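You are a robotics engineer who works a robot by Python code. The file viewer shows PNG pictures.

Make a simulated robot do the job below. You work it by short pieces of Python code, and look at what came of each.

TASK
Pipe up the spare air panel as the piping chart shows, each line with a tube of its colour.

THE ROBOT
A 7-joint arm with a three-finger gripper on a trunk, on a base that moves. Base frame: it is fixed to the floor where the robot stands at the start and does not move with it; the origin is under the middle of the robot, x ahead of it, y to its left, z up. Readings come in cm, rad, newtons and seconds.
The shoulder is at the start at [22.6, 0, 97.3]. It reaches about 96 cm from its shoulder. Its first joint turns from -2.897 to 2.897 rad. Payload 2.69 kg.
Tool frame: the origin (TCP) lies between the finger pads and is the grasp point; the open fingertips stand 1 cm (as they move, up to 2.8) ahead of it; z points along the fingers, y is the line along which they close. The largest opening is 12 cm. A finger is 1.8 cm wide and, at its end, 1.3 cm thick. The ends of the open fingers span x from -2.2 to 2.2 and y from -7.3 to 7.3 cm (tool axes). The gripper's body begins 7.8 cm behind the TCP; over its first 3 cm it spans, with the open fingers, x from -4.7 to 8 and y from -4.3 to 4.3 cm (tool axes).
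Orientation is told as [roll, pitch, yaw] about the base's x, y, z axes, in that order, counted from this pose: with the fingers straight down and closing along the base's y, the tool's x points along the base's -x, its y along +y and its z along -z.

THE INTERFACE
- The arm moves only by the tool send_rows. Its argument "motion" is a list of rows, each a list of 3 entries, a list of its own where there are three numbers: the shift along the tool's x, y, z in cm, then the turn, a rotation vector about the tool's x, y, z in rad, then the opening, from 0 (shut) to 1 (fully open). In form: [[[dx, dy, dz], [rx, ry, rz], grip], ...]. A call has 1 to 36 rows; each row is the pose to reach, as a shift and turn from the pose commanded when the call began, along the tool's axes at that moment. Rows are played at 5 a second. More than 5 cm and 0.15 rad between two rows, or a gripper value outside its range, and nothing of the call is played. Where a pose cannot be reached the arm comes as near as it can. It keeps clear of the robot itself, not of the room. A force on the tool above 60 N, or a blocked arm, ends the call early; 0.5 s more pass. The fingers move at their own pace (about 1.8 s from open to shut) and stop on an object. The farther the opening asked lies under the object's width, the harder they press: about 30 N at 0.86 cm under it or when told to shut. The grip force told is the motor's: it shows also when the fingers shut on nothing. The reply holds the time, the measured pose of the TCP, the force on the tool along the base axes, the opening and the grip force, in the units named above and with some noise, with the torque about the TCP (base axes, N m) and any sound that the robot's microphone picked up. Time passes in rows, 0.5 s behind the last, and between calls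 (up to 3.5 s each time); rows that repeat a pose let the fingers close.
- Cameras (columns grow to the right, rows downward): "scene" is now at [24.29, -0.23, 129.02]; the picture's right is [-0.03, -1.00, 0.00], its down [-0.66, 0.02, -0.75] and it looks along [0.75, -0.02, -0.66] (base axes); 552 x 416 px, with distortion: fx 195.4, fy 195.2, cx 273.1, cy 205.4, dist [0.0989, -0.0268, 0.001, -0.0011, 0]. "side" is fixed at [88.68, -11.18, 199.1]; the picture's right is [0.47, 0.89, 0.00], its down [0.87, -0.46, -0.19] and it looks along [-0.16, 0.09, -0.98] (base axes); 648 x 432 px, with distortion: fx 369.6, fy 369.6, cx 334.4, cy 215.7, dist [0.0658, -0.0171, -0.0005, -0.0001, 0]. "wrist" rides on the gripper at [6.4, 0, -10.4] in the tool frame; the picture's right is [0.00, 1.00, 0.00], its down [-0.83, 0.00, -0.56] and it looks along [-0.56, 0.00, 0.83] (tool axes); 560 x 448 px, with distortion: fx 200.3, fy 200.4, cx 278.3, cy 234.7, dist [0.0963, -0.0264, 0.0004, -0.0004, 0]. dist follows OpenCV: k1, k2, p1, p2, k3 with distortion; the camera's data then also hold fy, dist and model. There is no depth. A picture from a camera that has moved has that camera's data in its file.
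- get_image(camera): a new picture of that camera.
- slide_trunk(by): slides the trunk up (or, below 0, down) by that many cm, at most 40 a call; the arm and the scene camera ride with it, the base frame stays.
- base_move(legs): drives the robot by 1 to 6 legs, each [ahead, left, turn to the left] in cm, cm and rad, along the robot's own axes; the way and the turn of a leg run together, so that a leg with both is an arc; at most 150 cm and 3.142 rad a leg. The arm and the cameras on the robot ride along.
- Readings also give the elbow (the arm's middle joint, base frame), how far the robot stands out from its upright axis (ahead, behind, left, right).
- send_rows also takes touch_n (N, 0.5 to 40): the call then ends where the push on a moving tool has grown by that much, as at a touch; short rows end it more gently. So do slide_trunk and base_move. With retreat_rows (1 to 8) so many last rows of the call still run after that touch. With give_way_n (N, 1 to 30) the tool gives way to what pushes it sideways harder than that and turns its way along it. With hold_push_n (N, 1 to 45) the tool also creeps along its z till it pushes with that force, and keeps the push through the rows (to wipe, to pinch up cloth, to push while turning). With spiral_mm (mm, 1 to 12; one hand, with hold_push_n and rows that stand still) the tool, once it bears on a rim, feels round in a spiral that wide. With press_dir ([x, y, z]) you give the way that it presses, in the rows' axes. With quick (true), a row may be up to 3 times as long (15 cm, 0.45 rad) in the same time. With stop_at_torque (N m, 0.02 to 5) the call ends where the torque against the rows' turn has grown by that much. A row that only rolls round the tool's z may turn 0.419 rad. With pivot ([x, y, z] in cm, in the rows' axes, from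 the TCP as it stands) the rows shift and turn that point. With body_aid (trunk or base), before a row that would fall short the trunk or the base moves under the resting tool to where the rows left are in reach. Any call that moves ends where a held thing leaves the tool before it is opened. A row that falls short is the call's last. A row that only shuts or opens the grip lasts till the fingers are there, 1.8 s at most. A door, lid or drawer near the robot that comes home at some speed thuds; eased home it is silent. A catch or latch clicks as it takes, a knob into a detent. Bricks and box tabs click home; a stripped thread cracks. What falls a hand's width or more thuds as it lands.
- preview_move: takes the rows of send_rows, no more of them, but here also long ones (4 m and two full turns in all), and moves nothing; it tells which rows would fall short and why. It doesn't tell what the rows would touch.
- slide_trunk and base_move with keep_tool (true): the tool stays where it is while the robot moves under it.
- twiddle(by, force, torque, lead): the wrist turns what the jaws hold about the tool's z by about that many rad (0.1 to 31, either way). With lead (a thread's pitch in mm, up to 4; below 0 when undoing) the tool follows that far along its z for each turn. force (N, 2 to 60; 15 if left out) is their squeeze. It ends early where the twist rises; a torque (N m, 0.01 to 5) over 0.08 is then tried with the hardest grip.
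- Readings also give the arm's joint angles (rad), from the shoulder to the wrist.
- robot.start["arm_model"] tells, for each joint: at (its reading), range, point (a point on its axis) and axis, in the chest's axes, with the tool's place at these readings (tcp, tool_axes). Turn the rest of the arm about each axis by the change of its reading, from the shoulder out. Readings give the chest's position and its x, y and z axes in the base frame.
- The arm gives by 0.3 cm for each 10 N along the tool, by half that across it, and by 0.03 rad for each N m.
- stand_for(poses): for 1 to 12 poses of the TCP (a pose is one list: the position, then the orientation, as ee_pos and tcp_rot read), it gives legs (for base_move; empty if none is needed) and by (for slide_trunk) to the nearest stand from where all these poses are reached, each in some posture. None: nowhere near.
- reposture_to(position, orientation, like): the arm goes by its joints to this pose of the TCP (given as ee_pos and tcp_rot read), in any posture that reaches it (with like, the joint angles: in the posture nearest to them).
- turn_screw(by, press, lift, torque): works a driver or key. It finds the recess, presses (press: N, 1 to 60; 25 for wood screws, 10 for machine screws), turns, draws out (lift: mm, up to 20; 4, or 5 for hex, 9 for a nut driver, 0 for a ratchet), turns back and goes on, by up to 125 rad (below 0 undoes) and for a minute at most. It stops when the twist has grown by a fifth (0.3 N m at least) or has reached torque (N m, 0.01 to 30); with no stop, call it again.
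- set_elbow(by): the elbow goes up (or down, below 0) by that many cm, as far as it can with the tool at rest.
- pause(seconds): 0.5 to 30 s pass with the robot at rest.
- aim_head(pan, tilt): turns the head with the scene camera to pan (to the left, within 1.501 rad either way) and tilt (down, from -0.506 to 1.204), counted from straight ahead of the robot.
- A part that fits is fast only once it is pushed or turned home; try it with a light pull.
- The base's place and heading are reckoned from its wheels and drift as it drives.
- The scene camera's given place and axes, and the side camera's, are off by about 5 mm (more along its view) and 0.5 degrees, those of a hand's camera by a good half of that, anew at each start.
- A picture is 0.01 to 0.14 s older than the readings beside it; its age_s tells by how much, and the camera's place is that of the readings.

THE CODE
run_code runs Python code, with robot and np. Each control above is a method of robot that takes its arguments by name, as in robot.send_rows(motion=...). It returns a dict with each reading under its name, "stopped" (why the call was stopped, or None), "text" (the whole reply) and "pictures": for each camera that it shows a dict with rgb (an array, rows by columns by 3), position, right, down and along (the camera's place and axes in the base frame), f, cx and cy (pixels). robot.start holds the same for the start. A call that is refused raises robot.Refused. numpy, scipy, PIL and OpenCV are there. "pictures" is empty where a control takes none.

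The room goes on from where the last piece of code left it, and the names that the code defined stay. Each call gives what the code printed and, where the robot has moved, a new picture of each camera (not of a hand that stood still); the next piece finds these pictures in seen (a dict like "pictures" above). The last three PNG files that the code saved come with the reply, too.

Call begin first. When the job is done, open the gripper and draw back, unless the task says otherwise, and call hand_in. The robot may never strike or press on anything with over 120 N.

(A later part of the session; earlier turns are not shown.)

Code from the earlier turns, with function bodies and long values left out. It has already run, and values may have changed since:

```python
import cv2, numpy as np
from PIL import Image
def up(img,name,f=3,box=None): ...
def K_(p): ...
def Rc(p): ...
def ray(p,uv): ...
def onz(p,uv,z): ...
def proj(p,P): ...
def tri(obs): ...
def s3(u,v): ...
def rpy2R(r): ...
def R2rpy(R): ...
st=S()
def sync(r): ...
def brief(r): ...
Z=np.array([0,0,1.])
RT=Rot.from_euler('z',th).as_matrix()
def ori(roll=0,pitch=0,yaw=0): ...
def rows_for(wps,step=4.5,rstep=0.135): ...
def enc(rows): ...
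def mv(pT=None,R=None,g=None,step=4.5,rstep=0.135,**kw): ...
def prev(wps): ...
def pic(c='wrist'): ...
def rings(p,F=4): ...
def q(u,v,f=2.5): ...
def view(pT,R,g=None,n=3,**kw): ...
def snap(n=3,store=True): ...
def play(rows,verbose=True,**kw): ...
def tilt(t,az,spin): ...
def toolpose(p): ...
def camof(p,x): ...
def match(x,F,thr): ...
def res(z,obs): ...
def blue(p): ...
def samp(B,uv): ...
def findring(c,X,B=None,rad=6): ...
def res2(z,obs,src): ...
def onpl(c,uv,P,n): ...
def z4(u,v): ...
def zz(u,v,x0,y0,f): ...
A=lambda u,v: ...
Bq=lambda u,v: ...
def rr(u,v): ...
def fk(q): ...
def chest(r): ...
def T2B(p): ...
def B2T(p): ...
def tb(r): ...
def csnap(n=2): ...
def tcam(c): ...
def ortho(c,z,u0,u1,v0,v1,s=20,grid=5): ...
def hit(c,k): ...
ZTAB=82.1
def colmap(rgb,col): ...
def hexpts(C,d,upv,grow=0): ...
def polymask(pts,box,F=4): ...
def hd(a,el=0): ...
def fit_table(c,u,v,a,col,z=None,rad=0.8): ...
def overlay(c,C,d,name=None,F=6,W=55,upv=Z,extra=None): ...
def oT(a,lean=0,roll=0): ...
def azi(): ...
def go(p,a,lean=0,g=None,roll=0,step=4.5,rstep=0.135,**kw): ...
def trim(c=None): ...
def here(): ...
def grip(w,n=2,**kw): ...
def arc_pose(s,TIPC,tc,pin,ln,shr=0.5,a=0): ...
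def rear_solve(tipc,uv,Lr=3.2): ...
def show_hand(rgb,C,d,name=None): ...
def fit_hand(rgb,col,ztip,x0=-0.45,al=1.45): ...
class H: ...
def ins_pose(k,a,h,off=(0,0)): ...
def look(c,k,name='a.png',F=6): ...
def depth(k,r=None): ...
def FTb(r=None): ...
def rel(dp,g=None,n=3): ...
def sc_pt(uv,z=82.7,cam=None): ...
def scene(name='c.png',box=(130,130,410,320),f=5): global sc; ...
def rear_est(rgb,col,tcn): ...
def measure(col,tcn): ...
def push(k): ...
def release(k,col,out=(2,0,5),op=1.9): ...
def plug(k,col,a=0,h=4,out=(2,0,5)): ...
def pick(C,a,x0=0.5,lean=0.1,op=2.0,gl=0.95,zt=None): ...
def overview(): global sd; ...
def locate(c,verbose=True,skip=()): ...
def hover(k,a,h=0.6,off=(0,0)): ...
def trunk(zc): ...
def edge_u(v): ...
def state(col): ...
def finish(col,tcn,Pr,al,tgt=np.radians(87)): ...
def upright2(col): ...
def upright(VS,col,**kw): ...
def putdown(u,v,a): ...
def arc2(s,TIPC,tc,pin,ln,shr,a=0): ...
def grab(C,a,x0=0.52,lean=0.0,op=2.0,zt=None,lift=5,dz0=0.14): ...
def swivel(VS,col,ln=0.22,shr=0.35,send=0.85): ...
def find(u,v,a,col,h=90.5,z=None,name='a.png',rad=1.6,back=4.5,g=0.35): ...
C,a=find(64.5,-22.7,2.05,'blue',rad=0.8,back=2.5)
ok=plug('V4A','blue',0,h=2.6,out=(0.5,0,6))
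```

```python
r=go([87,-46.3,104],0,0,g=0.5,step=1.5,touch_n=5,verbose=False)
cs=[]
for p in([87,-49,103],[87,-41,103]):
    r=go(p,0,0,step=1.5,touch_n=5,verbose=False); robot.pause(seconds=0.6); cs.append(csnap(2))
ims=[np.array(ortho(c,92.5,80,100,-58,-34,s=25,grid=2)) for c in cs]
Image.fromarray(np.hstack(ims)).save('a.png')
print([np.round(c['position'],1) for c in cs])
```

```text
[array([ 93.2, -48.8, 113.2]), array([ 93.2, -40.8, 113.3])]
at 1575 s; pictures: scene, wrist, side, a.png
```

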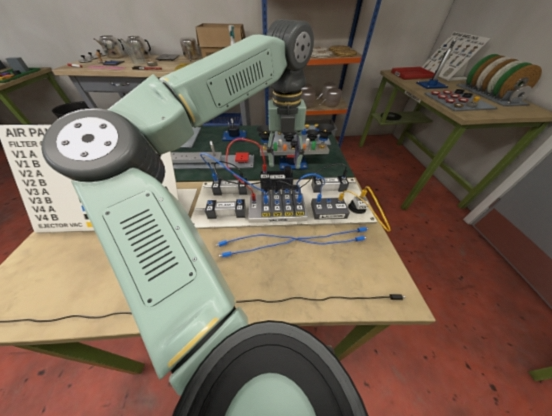

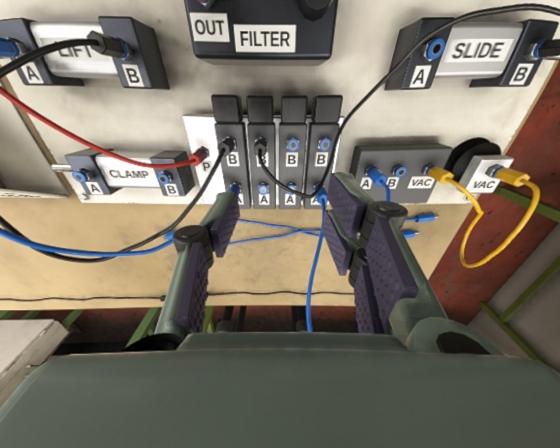

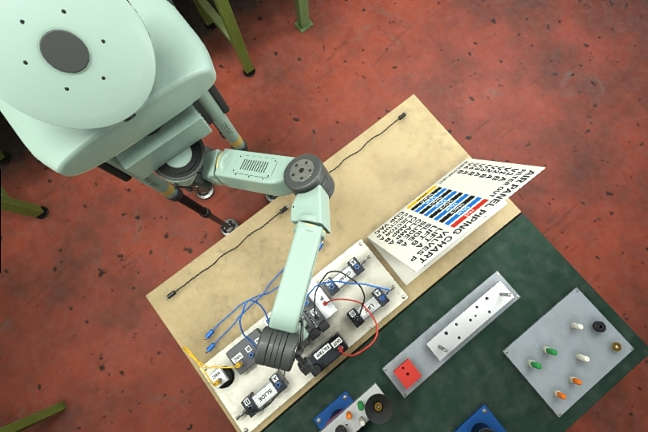

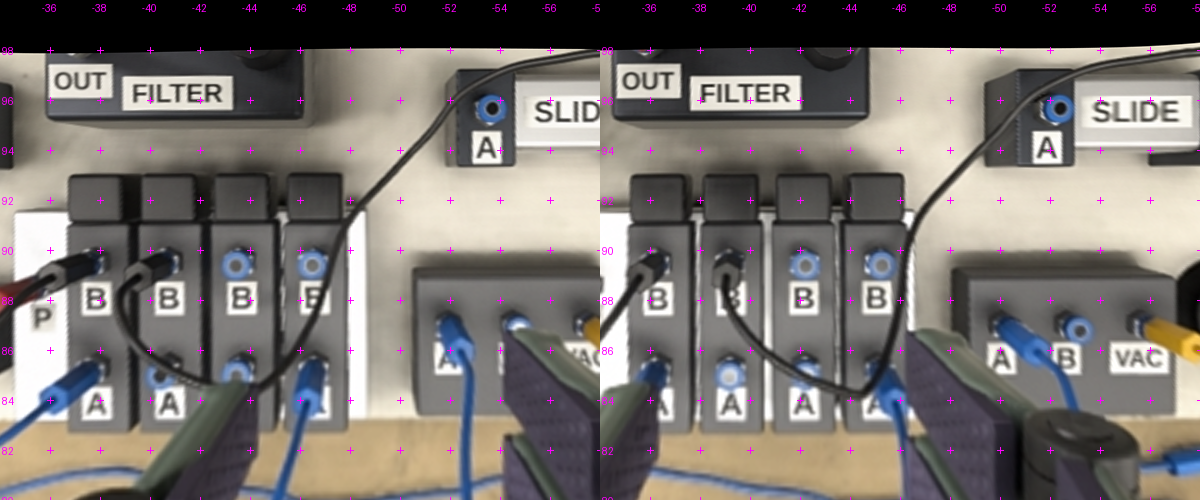

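```python
r=go([86,-41,108],0,0,g=0.2,step=2,touch_n=5,verbose=False); r=go([72,-38,109],0,step=2.5,touch_n=5,verbose=False)
go([64,-18,100],-1.57,verbose=False)
trunk(92)
C,a=find(55,-16,-1.57,'black',back=3.5)
```

```text
t 1587.7 pos [ 63.99 -17.98  99.75] rpy [2.000e-03 1.000e-03 1.569e+00] F [ 1.   0.3 -0.6] op 2.41 gf 0.0 elb [ 33.  -4. 111.] 
sleeve [ 54.99 -15.95  -1.57] score 0.34 q [-2.091, 1.712, 1.028, 2.32, 1.079, 1.852, 1.237]
at 1591 s; pictures: scene, wrist, side, a.png
```

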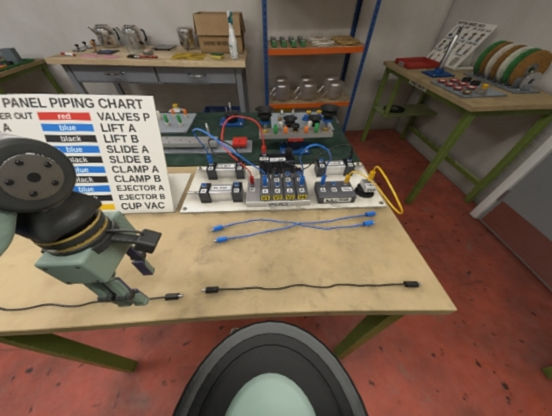

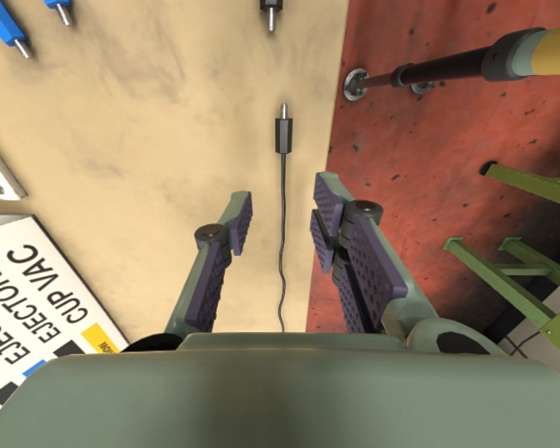

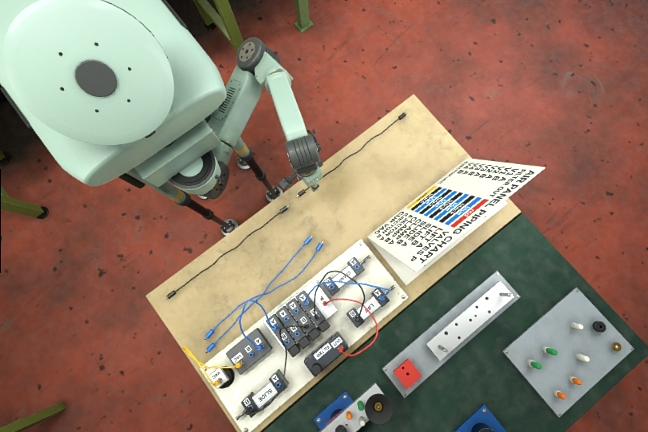

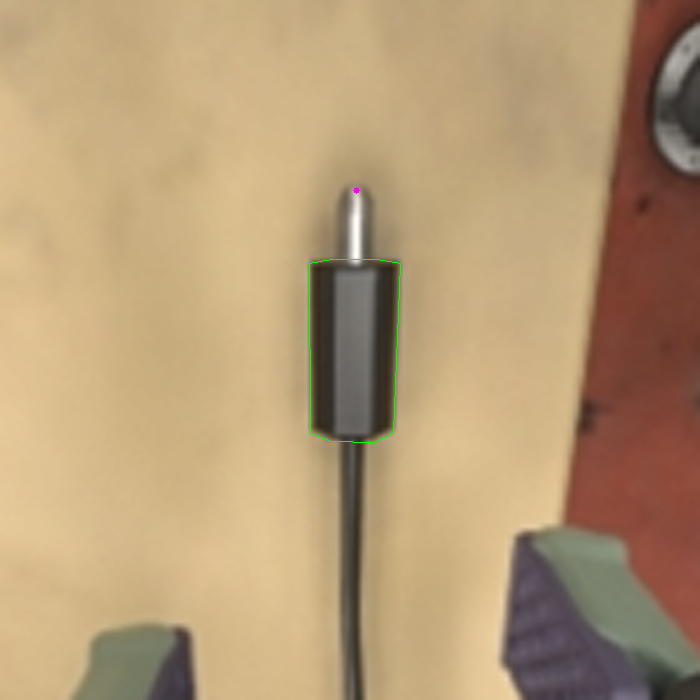

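```python
ok=grab(C,a,x0=0.5); print(ok)
if ok:
    go([62,-20,91],-1.2,step=3,verbose=False); trunk(102.7)
    go([66,-22,91],-0.6,step=3,verbose=False); go([73,-19.8,89],0,step=2.5)
    ok=upright(-19.8,'black'); print(ok)
```

```text
table touch -0.08
in hand [ 0.46 -0.07  2.31] open 1.41 gf 29.8
open 1.41
True
t 1604.0 pos [ 62.09 -20.06  90.91] rpy [-0.004 -0.003  1.939] F [ 1.3  0.1 -0.1] op 1.41 gf 29.9 elb [ 30.  -3. 114.] 
t 1607.9 pos [ 72.98 -19.86  88.9 ] rpy [-2.000e-03 -2.000e-03  3.139e+00] F [ 0.4 -0.4 -0.9] op 1.41 gf 29.6 elb [ 42.  -2. 114.] 
floor 0.08 wall 0.09 gf 12.9 tip height 0.37  F [-10.1   0.2  -1.4] 1.21!! stop/short None 1.09 0.047 time: 1622.1
ee_pos: [78.83, -5.66, 86.07]
tcp_rot: [-0.007, -0.123, -2.968]
ft_force: [-25.2, -4.9, -8.5]
torque: [-0.09, 0.96, -0.16]
opening: 1.21
grasp_force: 9.8
joint angles: [-1.354, 1.859, 1.592, 1.953, 1.25, 1.553, -0.567]
elbow: [47.57, 5.43, 112.77]
joints allow a turn about the tool's z 
 F [-25.7  -0.3  -8.5] 1.21!!! lost or stuck
False
at 1622 s; pictures: scene, wrist, side, b.png
```

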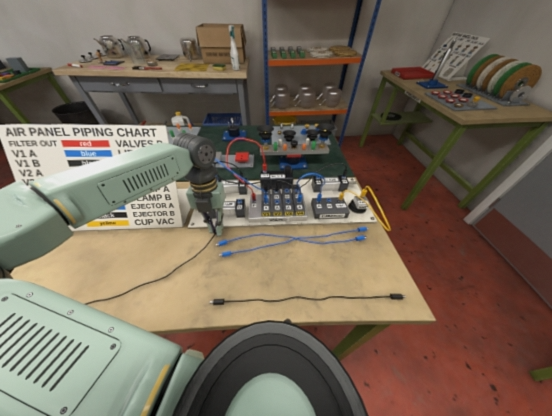

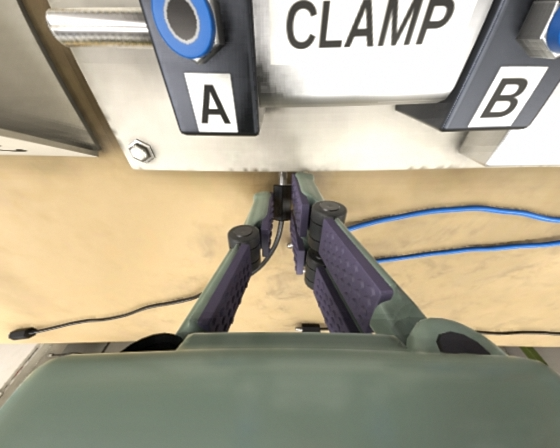

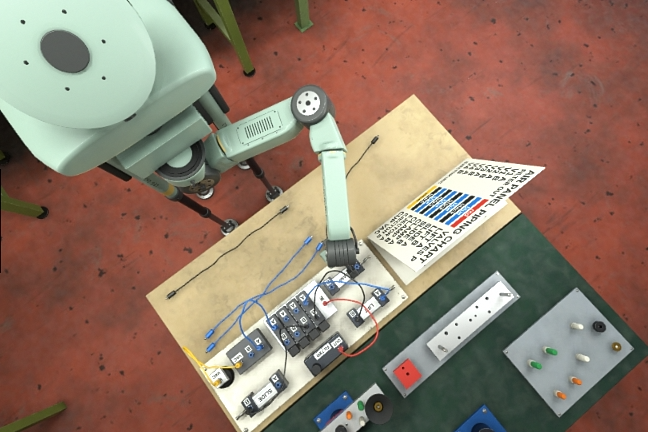

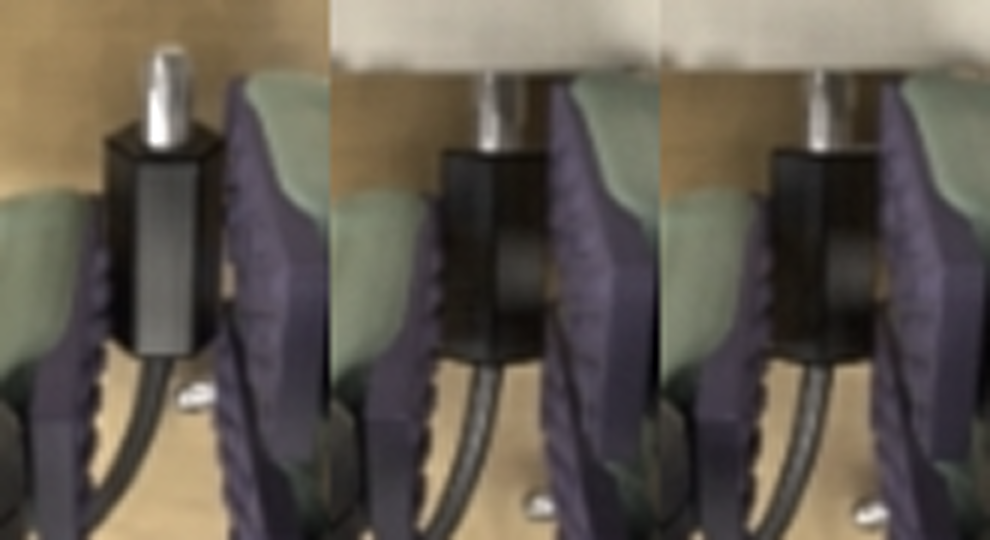

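```python
tc=H.C0+1.98*H.d0; tc[1]=0; pin=H.C0-(H.C0[0])*H.d0; pin[1]=0
pm=here().copy(); Rm=st.R.copy()
st.p,st.R,_=arc2(0.65,H.TIPC,tc,pin,0.22,0.35); print('cmd',here(),'meas',pm)
r=mv(pm+[-0.05,0,0.0],Rm,step=0.25); robot.pause(seconds=0.6)
c=csnap(2); print(c['t'],FTb())
tcn=c['R'].T@(np.array([edge_u(c['t'][1])-0.22,c['t'][1],ZTAB+0.4])-c['t']); print(tcn)
up(c['rgb'],'a.png',8,(230,140,340,270))
print('finger corner',c['t']+c['R']@np.array([2.2,1.2,2.8]),edge_u(-20))
```

```text
cmd [ 77.63234777 -19.65640207  86.47737905] meas [ 76.62309092 -19.77145657  86.07      ]
t 1623.5 pos [ 76.57 -19.86  86.06] rpy [-0.007 -0.119  3.138] F [-0.   0.3  0. ] op 1.21 gf 9.0 elb [ 47.  -3. 113.] 
[ 76.5993347  -19.82113678  86.09824135] [-0.0446755   0.31305607  0.        ]
[2.08730087 0.01978841 3.37443763]
finger corner [ 78.4468143  -21.00618215  83.04824354] 78.4926
at 1625 s; pictures: scene, wrist, side, a.png
```

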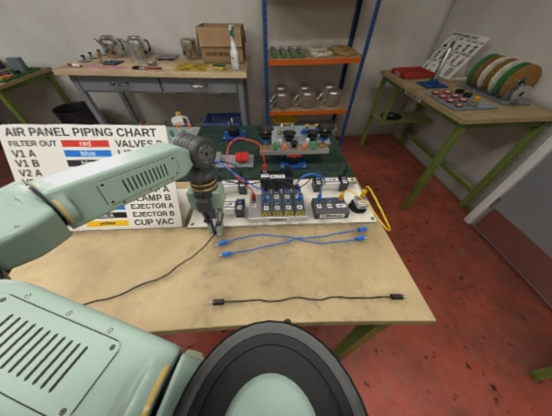

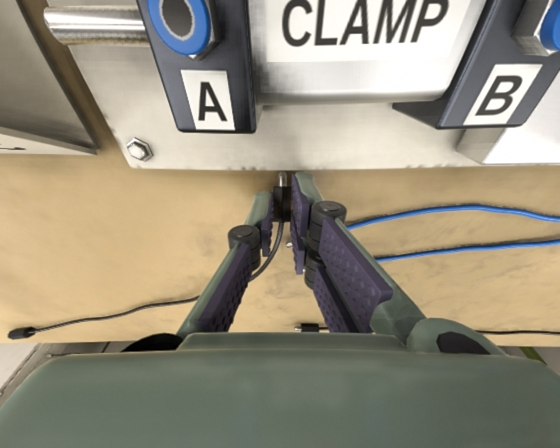

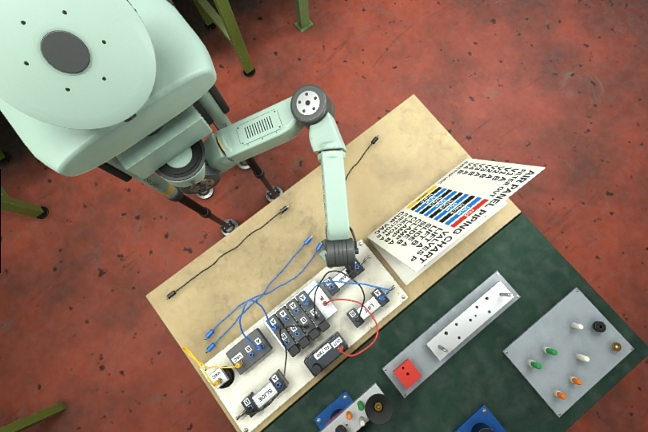

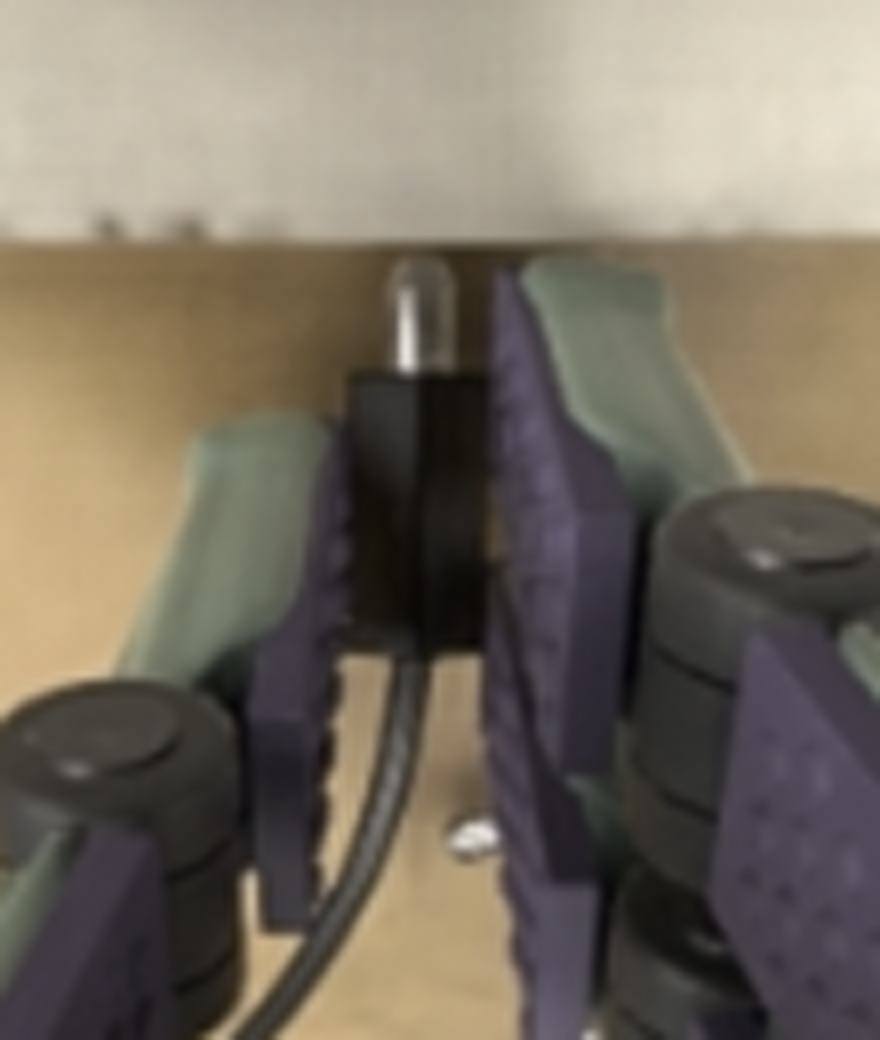

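```python
trim(csnap(2)); mv(here()+[0,0,0.2],verbose=False); ims=[]
for i in range(7):
    F,h,s_=rel([0.14,0,0.0 if i<3 else 0.06]); c=csnap(1); print(np.round(F,1),np.round(c['t'],2),st.r['opening']); ims.append(c['rgb'][160:250,255:310])
    if np.linalg.norm(F)>13: break
up(np.hstack(ims),'b.png',4)
```

```text
[-0.  -0.1 -0.1] [ 76.72 -19.81  86.33] 1.21
[-0.   0.4 -0.3] [ 76.82 -19.85  86.2 ] 1.21
[-0.9 -0.3 -0.1] [ 77.04 -19.88  86.29] 1.21
[-4.7  0.1 -1.2] [ 76.97 -19.86  86.2 ] 1.21
[-5.9 -0.  -0.3] [ 77.07 -19.89  86.39] 1.21
[-6.   0.8  0.6] [ 77.22 -19.86  86.55] 1.21
[-6.  -0.1  1.7] [ 77.29 -19.87  86.55] 1.21
at 1635 s; pictures: scene, wrist, side, b.png
```

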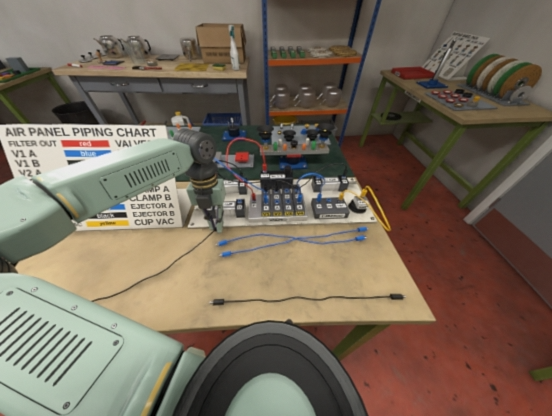

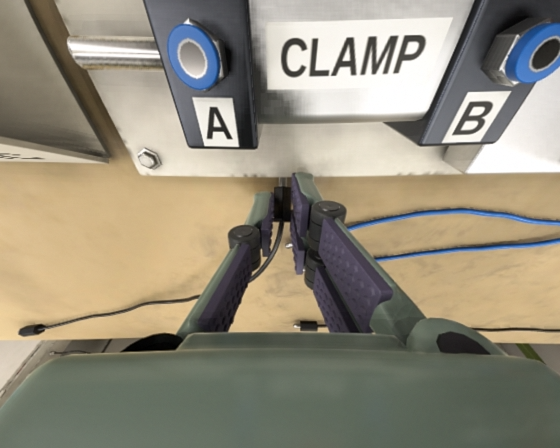

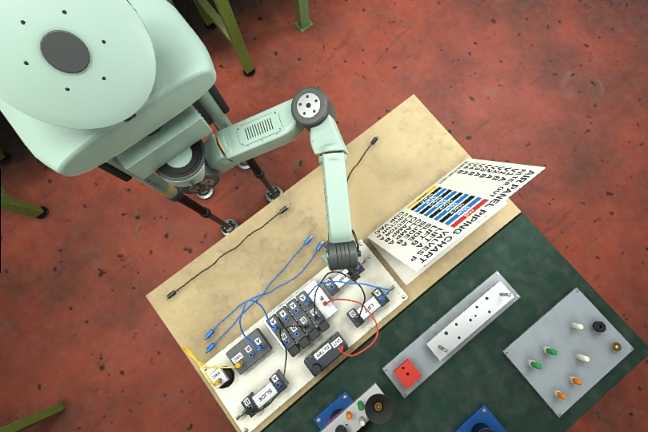

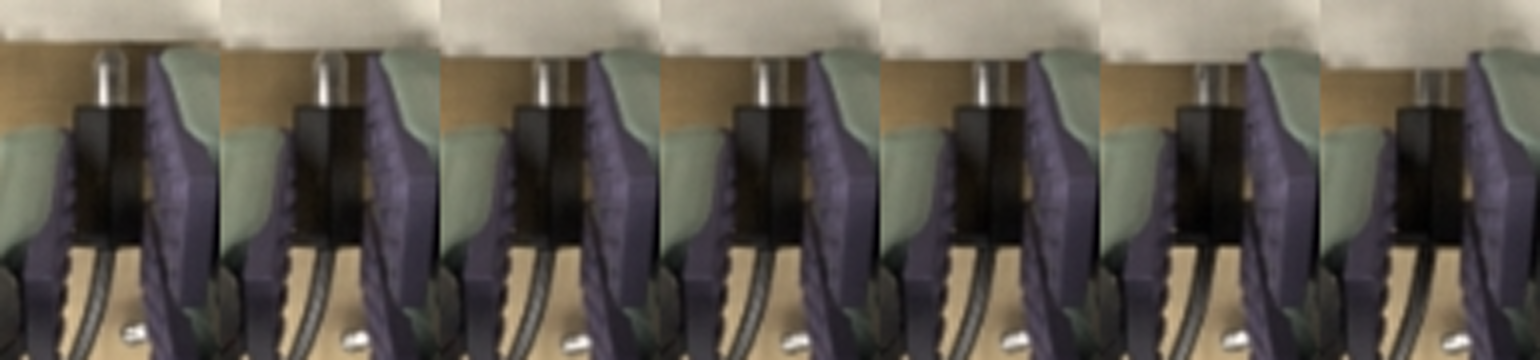

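```python
print(here())
r=go([77.9,-19.85,86.85],0,-0.03,step=0.06,rstep=0.012,verbose=False); print(np.round(FTb(),1),st.ok); H.ims=ims[-1:]
for i in range(5):
    F,h,s_=rel([0,0,-0.1])
    if F[2]>3: break
ok=upright2('black'); print(ok)
```

```text
[ 77.57938028 -19.82113646  86.53820532]
[-2.9  0.4  0.5] True
tip [0.65 0.02 4.46] rear [-0.89  0.    1.66] al 61 g 5.0 F [-4.4  0.9  4.5] 1.21
tip [-0.63  0.02  4.07] rear [-0.95  0.    0.89] al 84 g 5.8 F [-0.9 -0.  10.4] 1.21
ztip 4.24 x -0.67 wall x -0.63 al 85.5 [4.  4.6] open 1.21
tip [-0.63  0.    4.26] al 84.9 agree True
True
at 1655 s; pictures: scene, wrist, side, b.png, a.png
```

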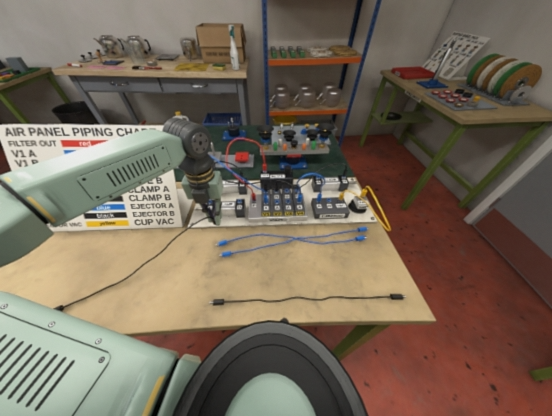

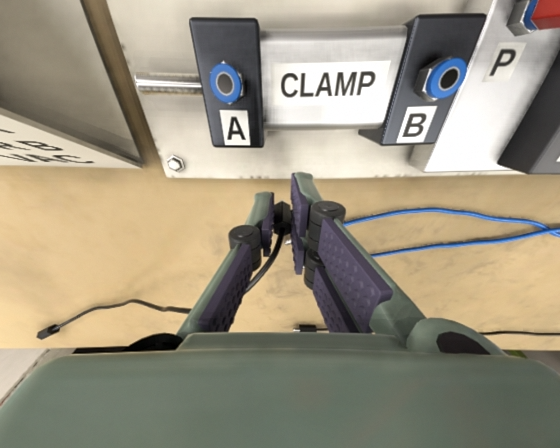

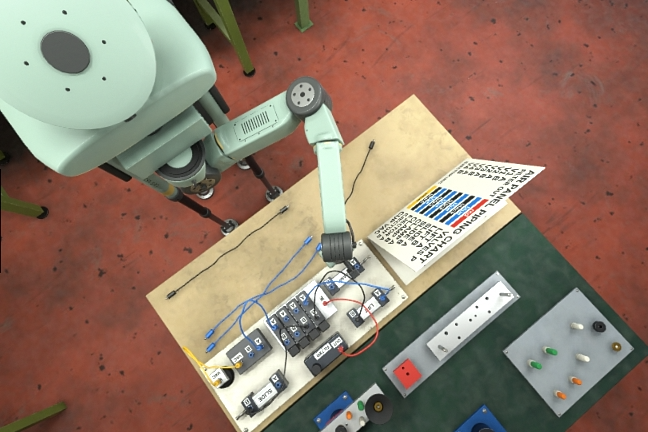

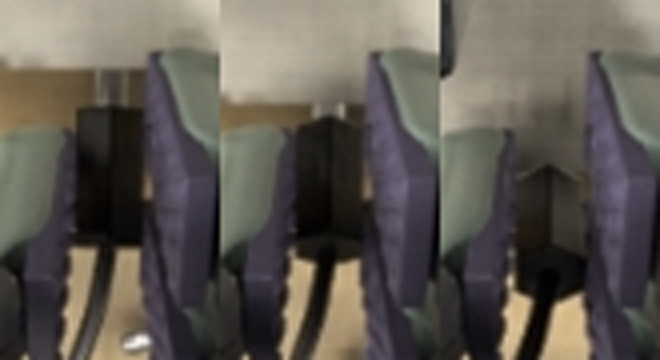

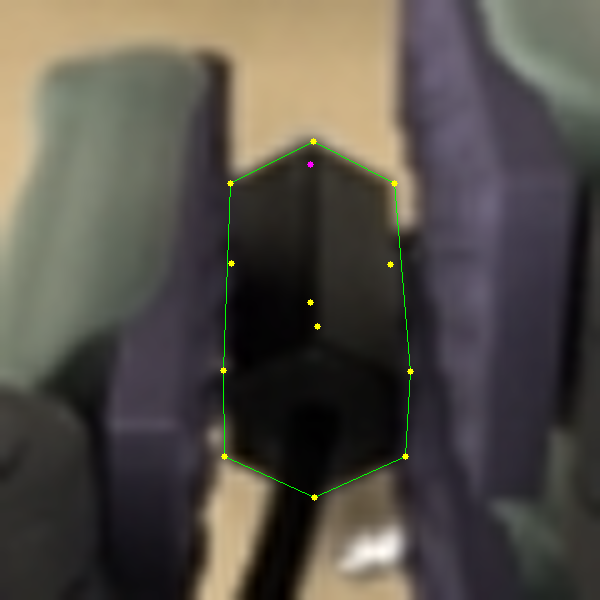

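```python
for p in([72,-20,91],[66,-30,92],[68,-39,96],[76,-41.5,101],[88.5,-42.5,101]):
    r=go(p,0,step=2.5,touch_n=5,verbose=False)
    if r['stopped']: print('stopped',p,FTb()); break
else:
    p,ln=ins_pose('V4B',0,4.0); r=go(p,0,ln,step=1.0,rstep=0.08,touch_n=5)
c=csnap(2); up(c['rgb'],'c.png',4,(160,70,400,290)); scene('a.png',(150,130,410,320),5)
```

```text
t 1680.7 pos [ 89.47 -46.15  97.06] rpy [ 1.000e-03 -8.600e-02  3.139e+00] F [-0.5  0.3  0.2] op 1.21 gf 30.0 elb [ 67. -20. 114.]
at 1682 s; pictures: scene, wrist, side, c.png, a.png
```

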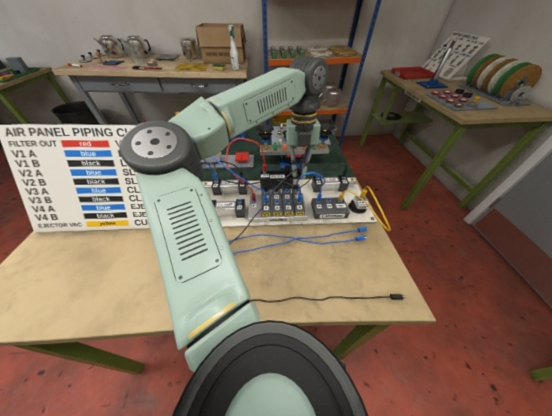

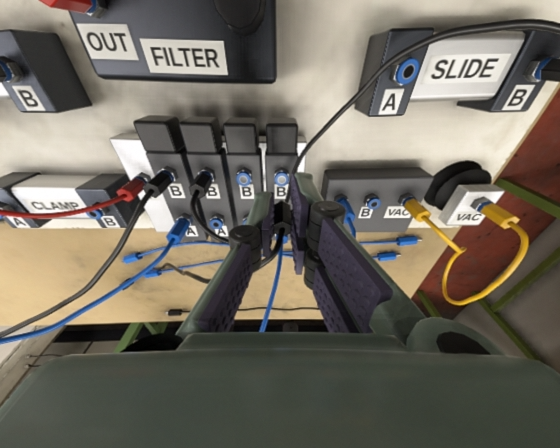

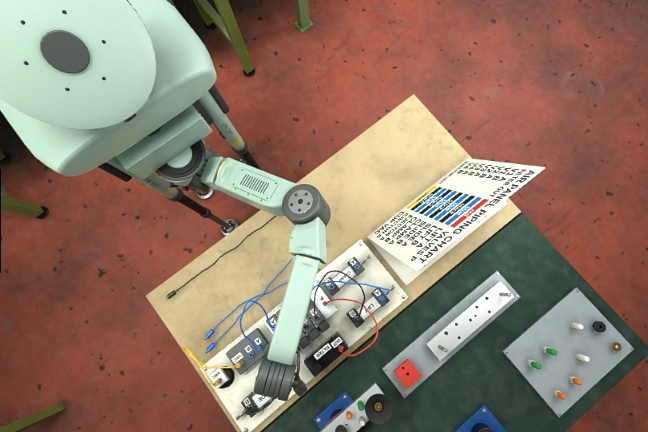

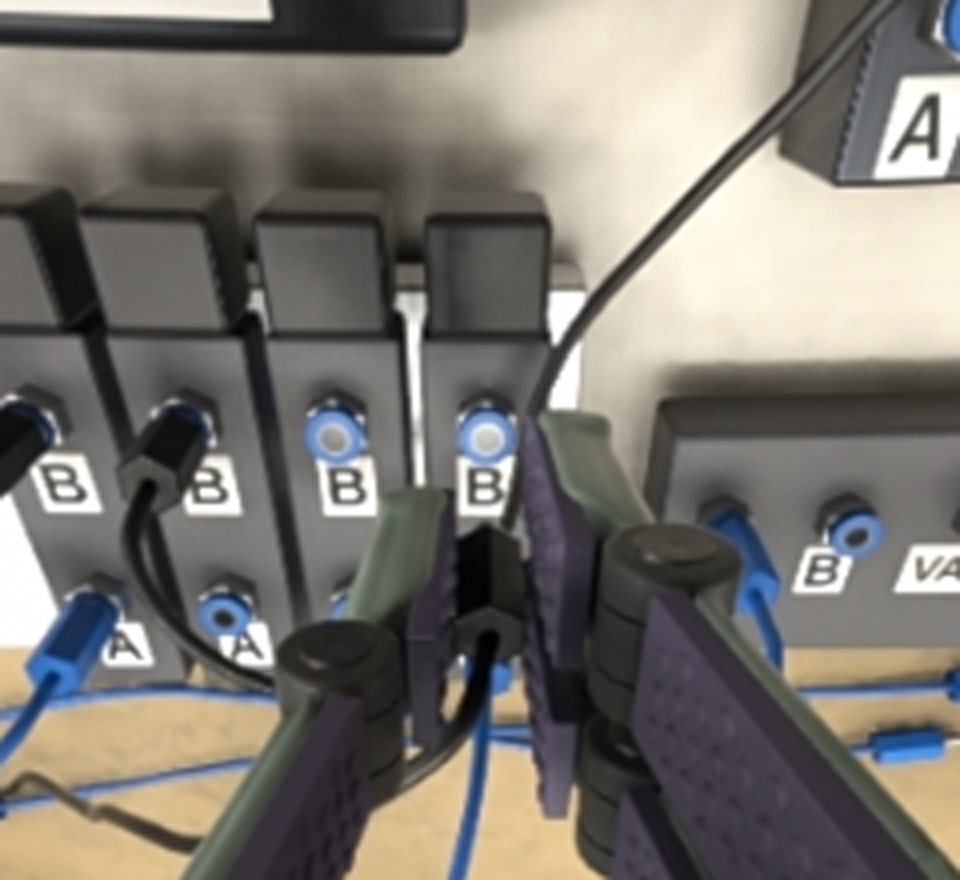

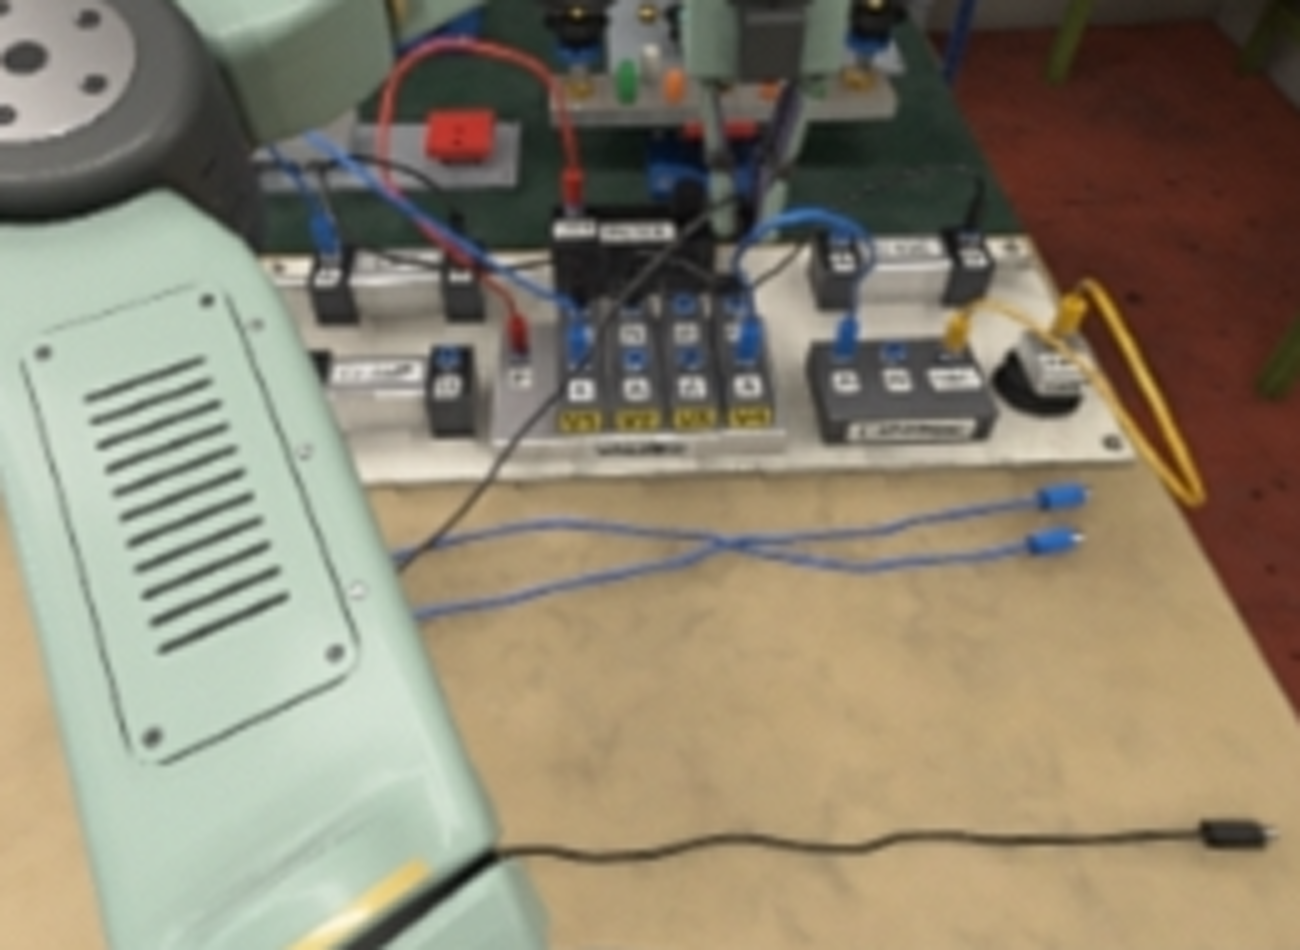

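```python
ok=plug('V4B','black',0,h=2.6,out=(1,0,6)); print(ok)
scene('c.png',(150,130,410,320),5)
```

```text
t 1682.7 pos [ 89.59 -46.05  95.64] rpy [ 2.000e-03 -8.400e-02  3.139e+00] F [-0.5 -0.3 -0.8] op 1.21 gf 29.9 elb [ 67. -20. 114.] 
rings ['SA', 'V2A', 'V4B', 'V3B'] corr [ 0.06  0.01 -0.08] res 0.2
rings ['EB', 'SA', 'V2A', 'V3B'] corr [0.03 0.   0.  ] res 0.3
tip-ring [-0.01  0.06  0.58]
first touch [-0.14  0.03 -0.36] [-0.8 -0.2  0.7] True
   [0.3 0.5 3.9] [-0.14  0.03 -0.36]  
   [0.2 0.6 5.2] [-0.03 -0.02 -0.26]  
   [ 0.2 -1.   8.1] [ 0.01 -0.03 -0.38]  
   [-2.   0.5 10.4] [ 0.01  0.06 -0.47]  
   [-2.1 -0.5 11.1] [ 0.01  0.06 -0.51]  
   [-0.4 -1.4  8.6] [-0.14  0.02 -0.93] ['heard: snap'] 
   [ 0.1  0.8 13. ] [-0.09 -0.06 -0.97]  
   [ 0.4  0.6 15.5] [-0.09 -0.07 -0.97]  
   [ 0.4 -0.3 17.4] [-0.09 -0.07 -0.97]  
pull [-0.6 -0.1 -5.2] [-0.08 -0.07 -0.97] []
t 1708.2 pos [ 90.8  -46.14 100.53] rpy [ 2.000e-03 -8.900e-02 -3.138e+00] F [ 0.6  0.5 -0.7] op 1.93 gf 0.1 elb [ 67. -22. 116.] 
True
at 1708 s; pictures: scene, wrist, side, a.png, c.png
```

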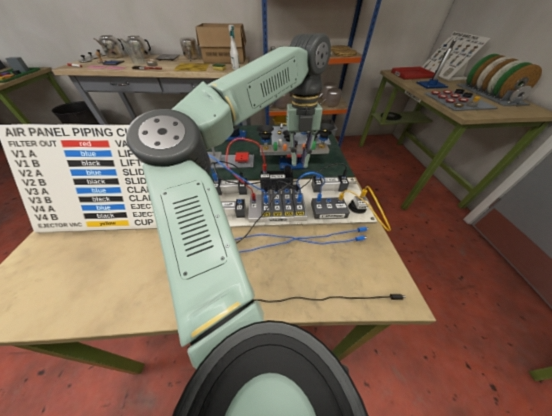

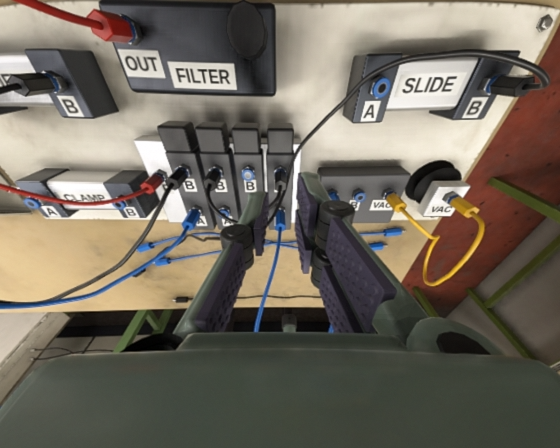

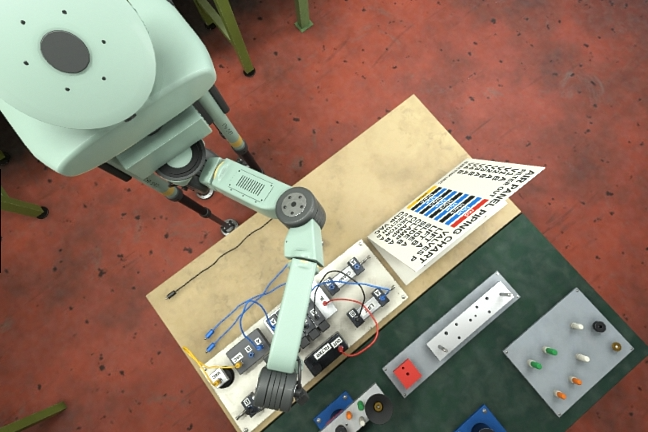

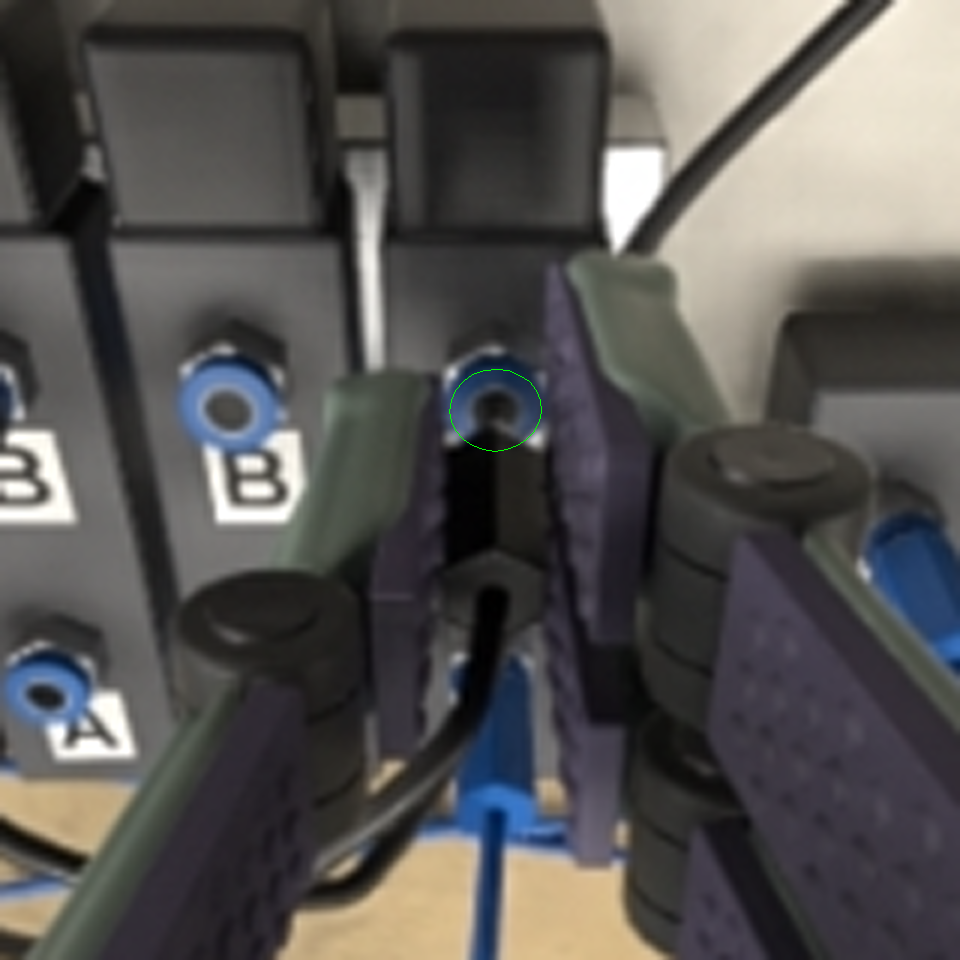

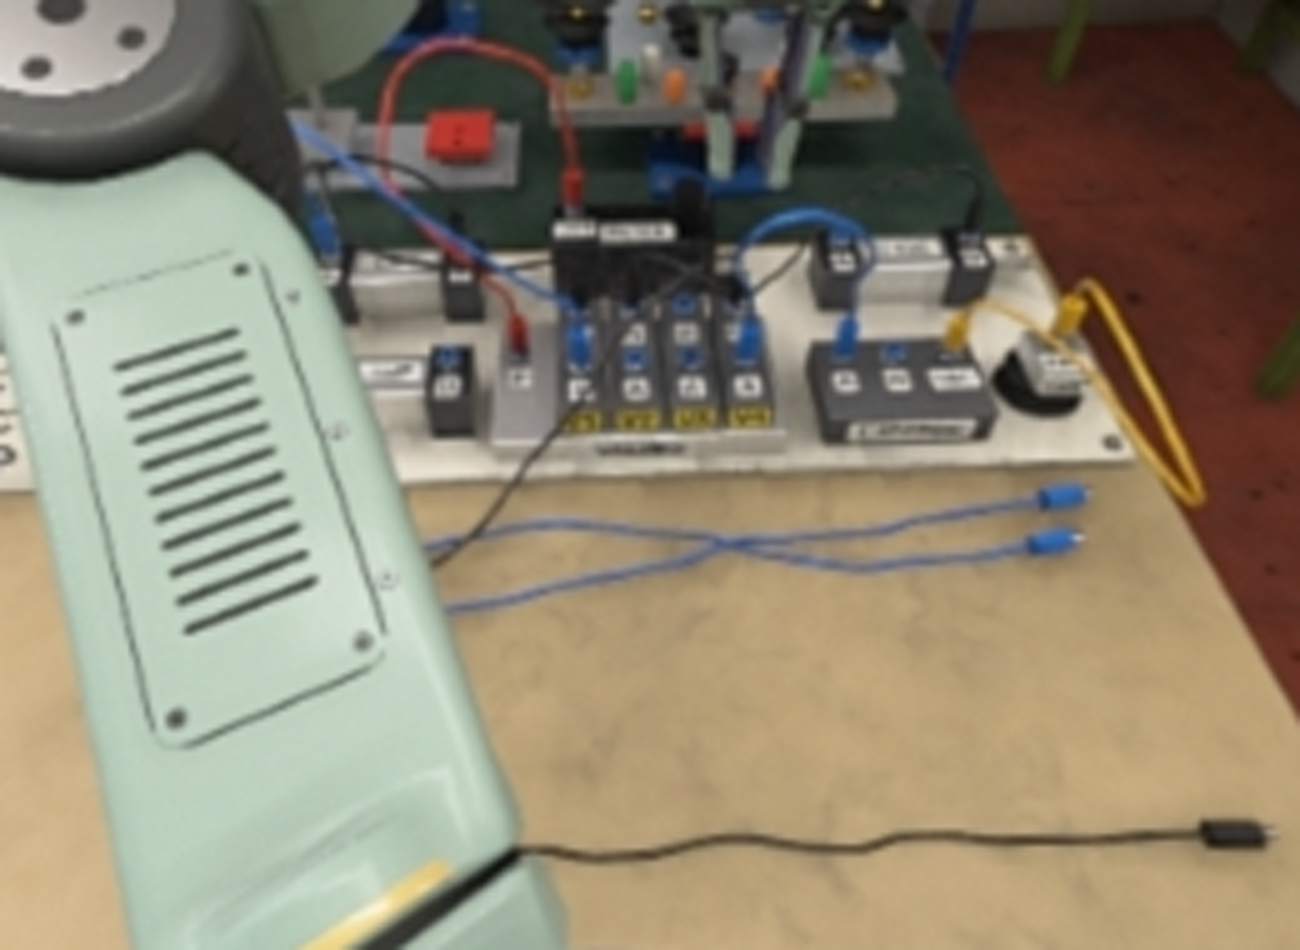

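```python
r=go([88,-44,107],0,step=2,touch_n=5,verbose=False); r=go([72,-38,108],0,step=2.5,touch_n=5,verbose=False)
go([66,-28,104],1.0,verbose=False); go([66,-25,96],1.9,g=0.5)
c=csnap(2); ortho(c,82.7,56,80,-34,-8,s=32,grid=2).save('a.png')
```

```text
t 1722.8 pos [ 65.89 -24.97  95.9 ] rpy [ 1.000e-03  0.000e+00 -1.241e+00] F [ 0.5 -0.8 -0.5] op 5.97 gf 0.0 elb [ 38.  -3. 116.]
at 1724 s; pictures: scene, wrist, side, a.png
```

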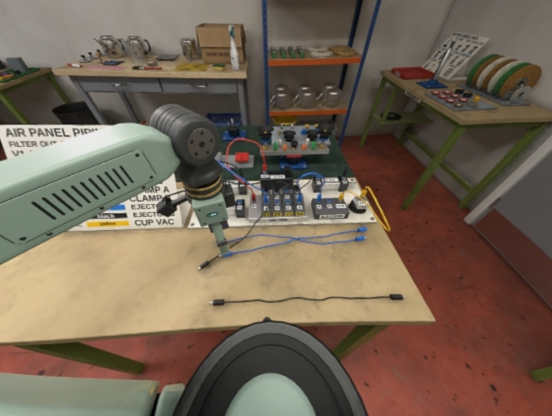

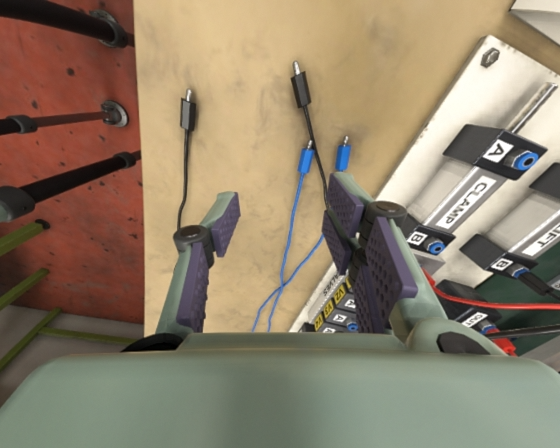

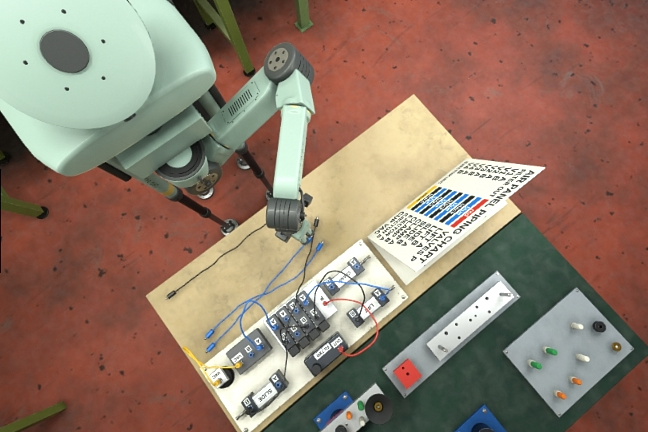

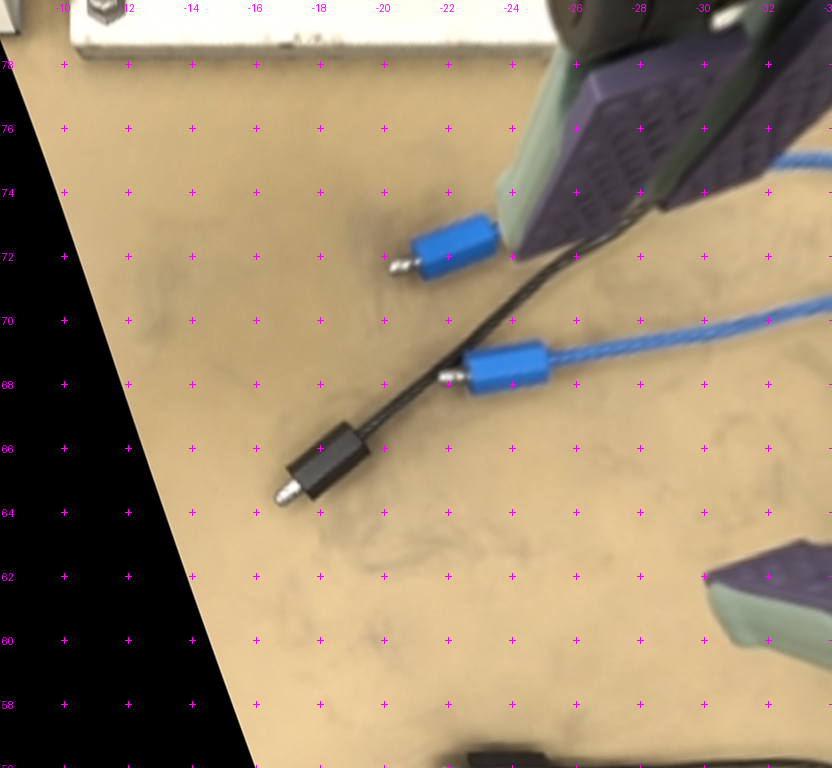

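```python
def arc2(s,TIPC,tc,pin,ln,shr,a=0):
    L0=np.linalg.norm(tc-pin); a0=np.arctan2(tc[2]-pin[2],tc[0]-pin[0])
    al=a0+(np.pi/2-a0)*s; L=L0-0.08-shr*min(1,s); th_=al+ln*max(0,1-s); l=ln*np.interp(s,[0,0.1,0.55,1],[1,0.9,0.1,0.05])
    R=oT(a,-l); P=TIPC+L*(-np.cos(th_)*hd(a)+np.sin(th_)*Z)
    P=P+hd(a)*np.interp(s,[0,0.1,0.35,0.65,0.85],[0.05,0.17,0.17,0.1,0.05])-Z*np.interp(s,[0,0.35,0.6,0.85],[0,0.0,0.08,0.0])
    return T2B(P-R@pin),RT@R,st.g
C,a=find(65.6,-18.25,2.25,'black',rad=0.8,back=2.5)
ok=grab(C,a,x0=0.58,op=1.9); print(ok)
if ok:
    go([67.5,-22,90.5],1.3,step=2,verbose=False); go([70,-22,90.5],0.5,step=2,verbose=False); r=go([73.5,-20.5,89.5],0,step=1.5,touch_n=4)
    scene('c.png',(170,170,350,300),6)
```

```text
sleeve [ 65.67 -18.39   2.25] score 0.66 q [-1.703, 1.897, 1.358, 2.293, 1.187, 1.51, -2.868]
table touch 0.02
in hand [0.65 0.1  2.24] open 1.41 gf 30.1
open 1.41
True
t 1741.7 pos [ 73.69 -20.59  89.37] rpy [ 2.000e-03 -8.000e-03 -3.141e+00] F [-0.8 -0.4 -0.3] op 1.41 gf 29.6 elb [ 44.  -1. 108.]
at 1742 s; pictures: scene, wrist, side, a.png, b.png, c.png
```

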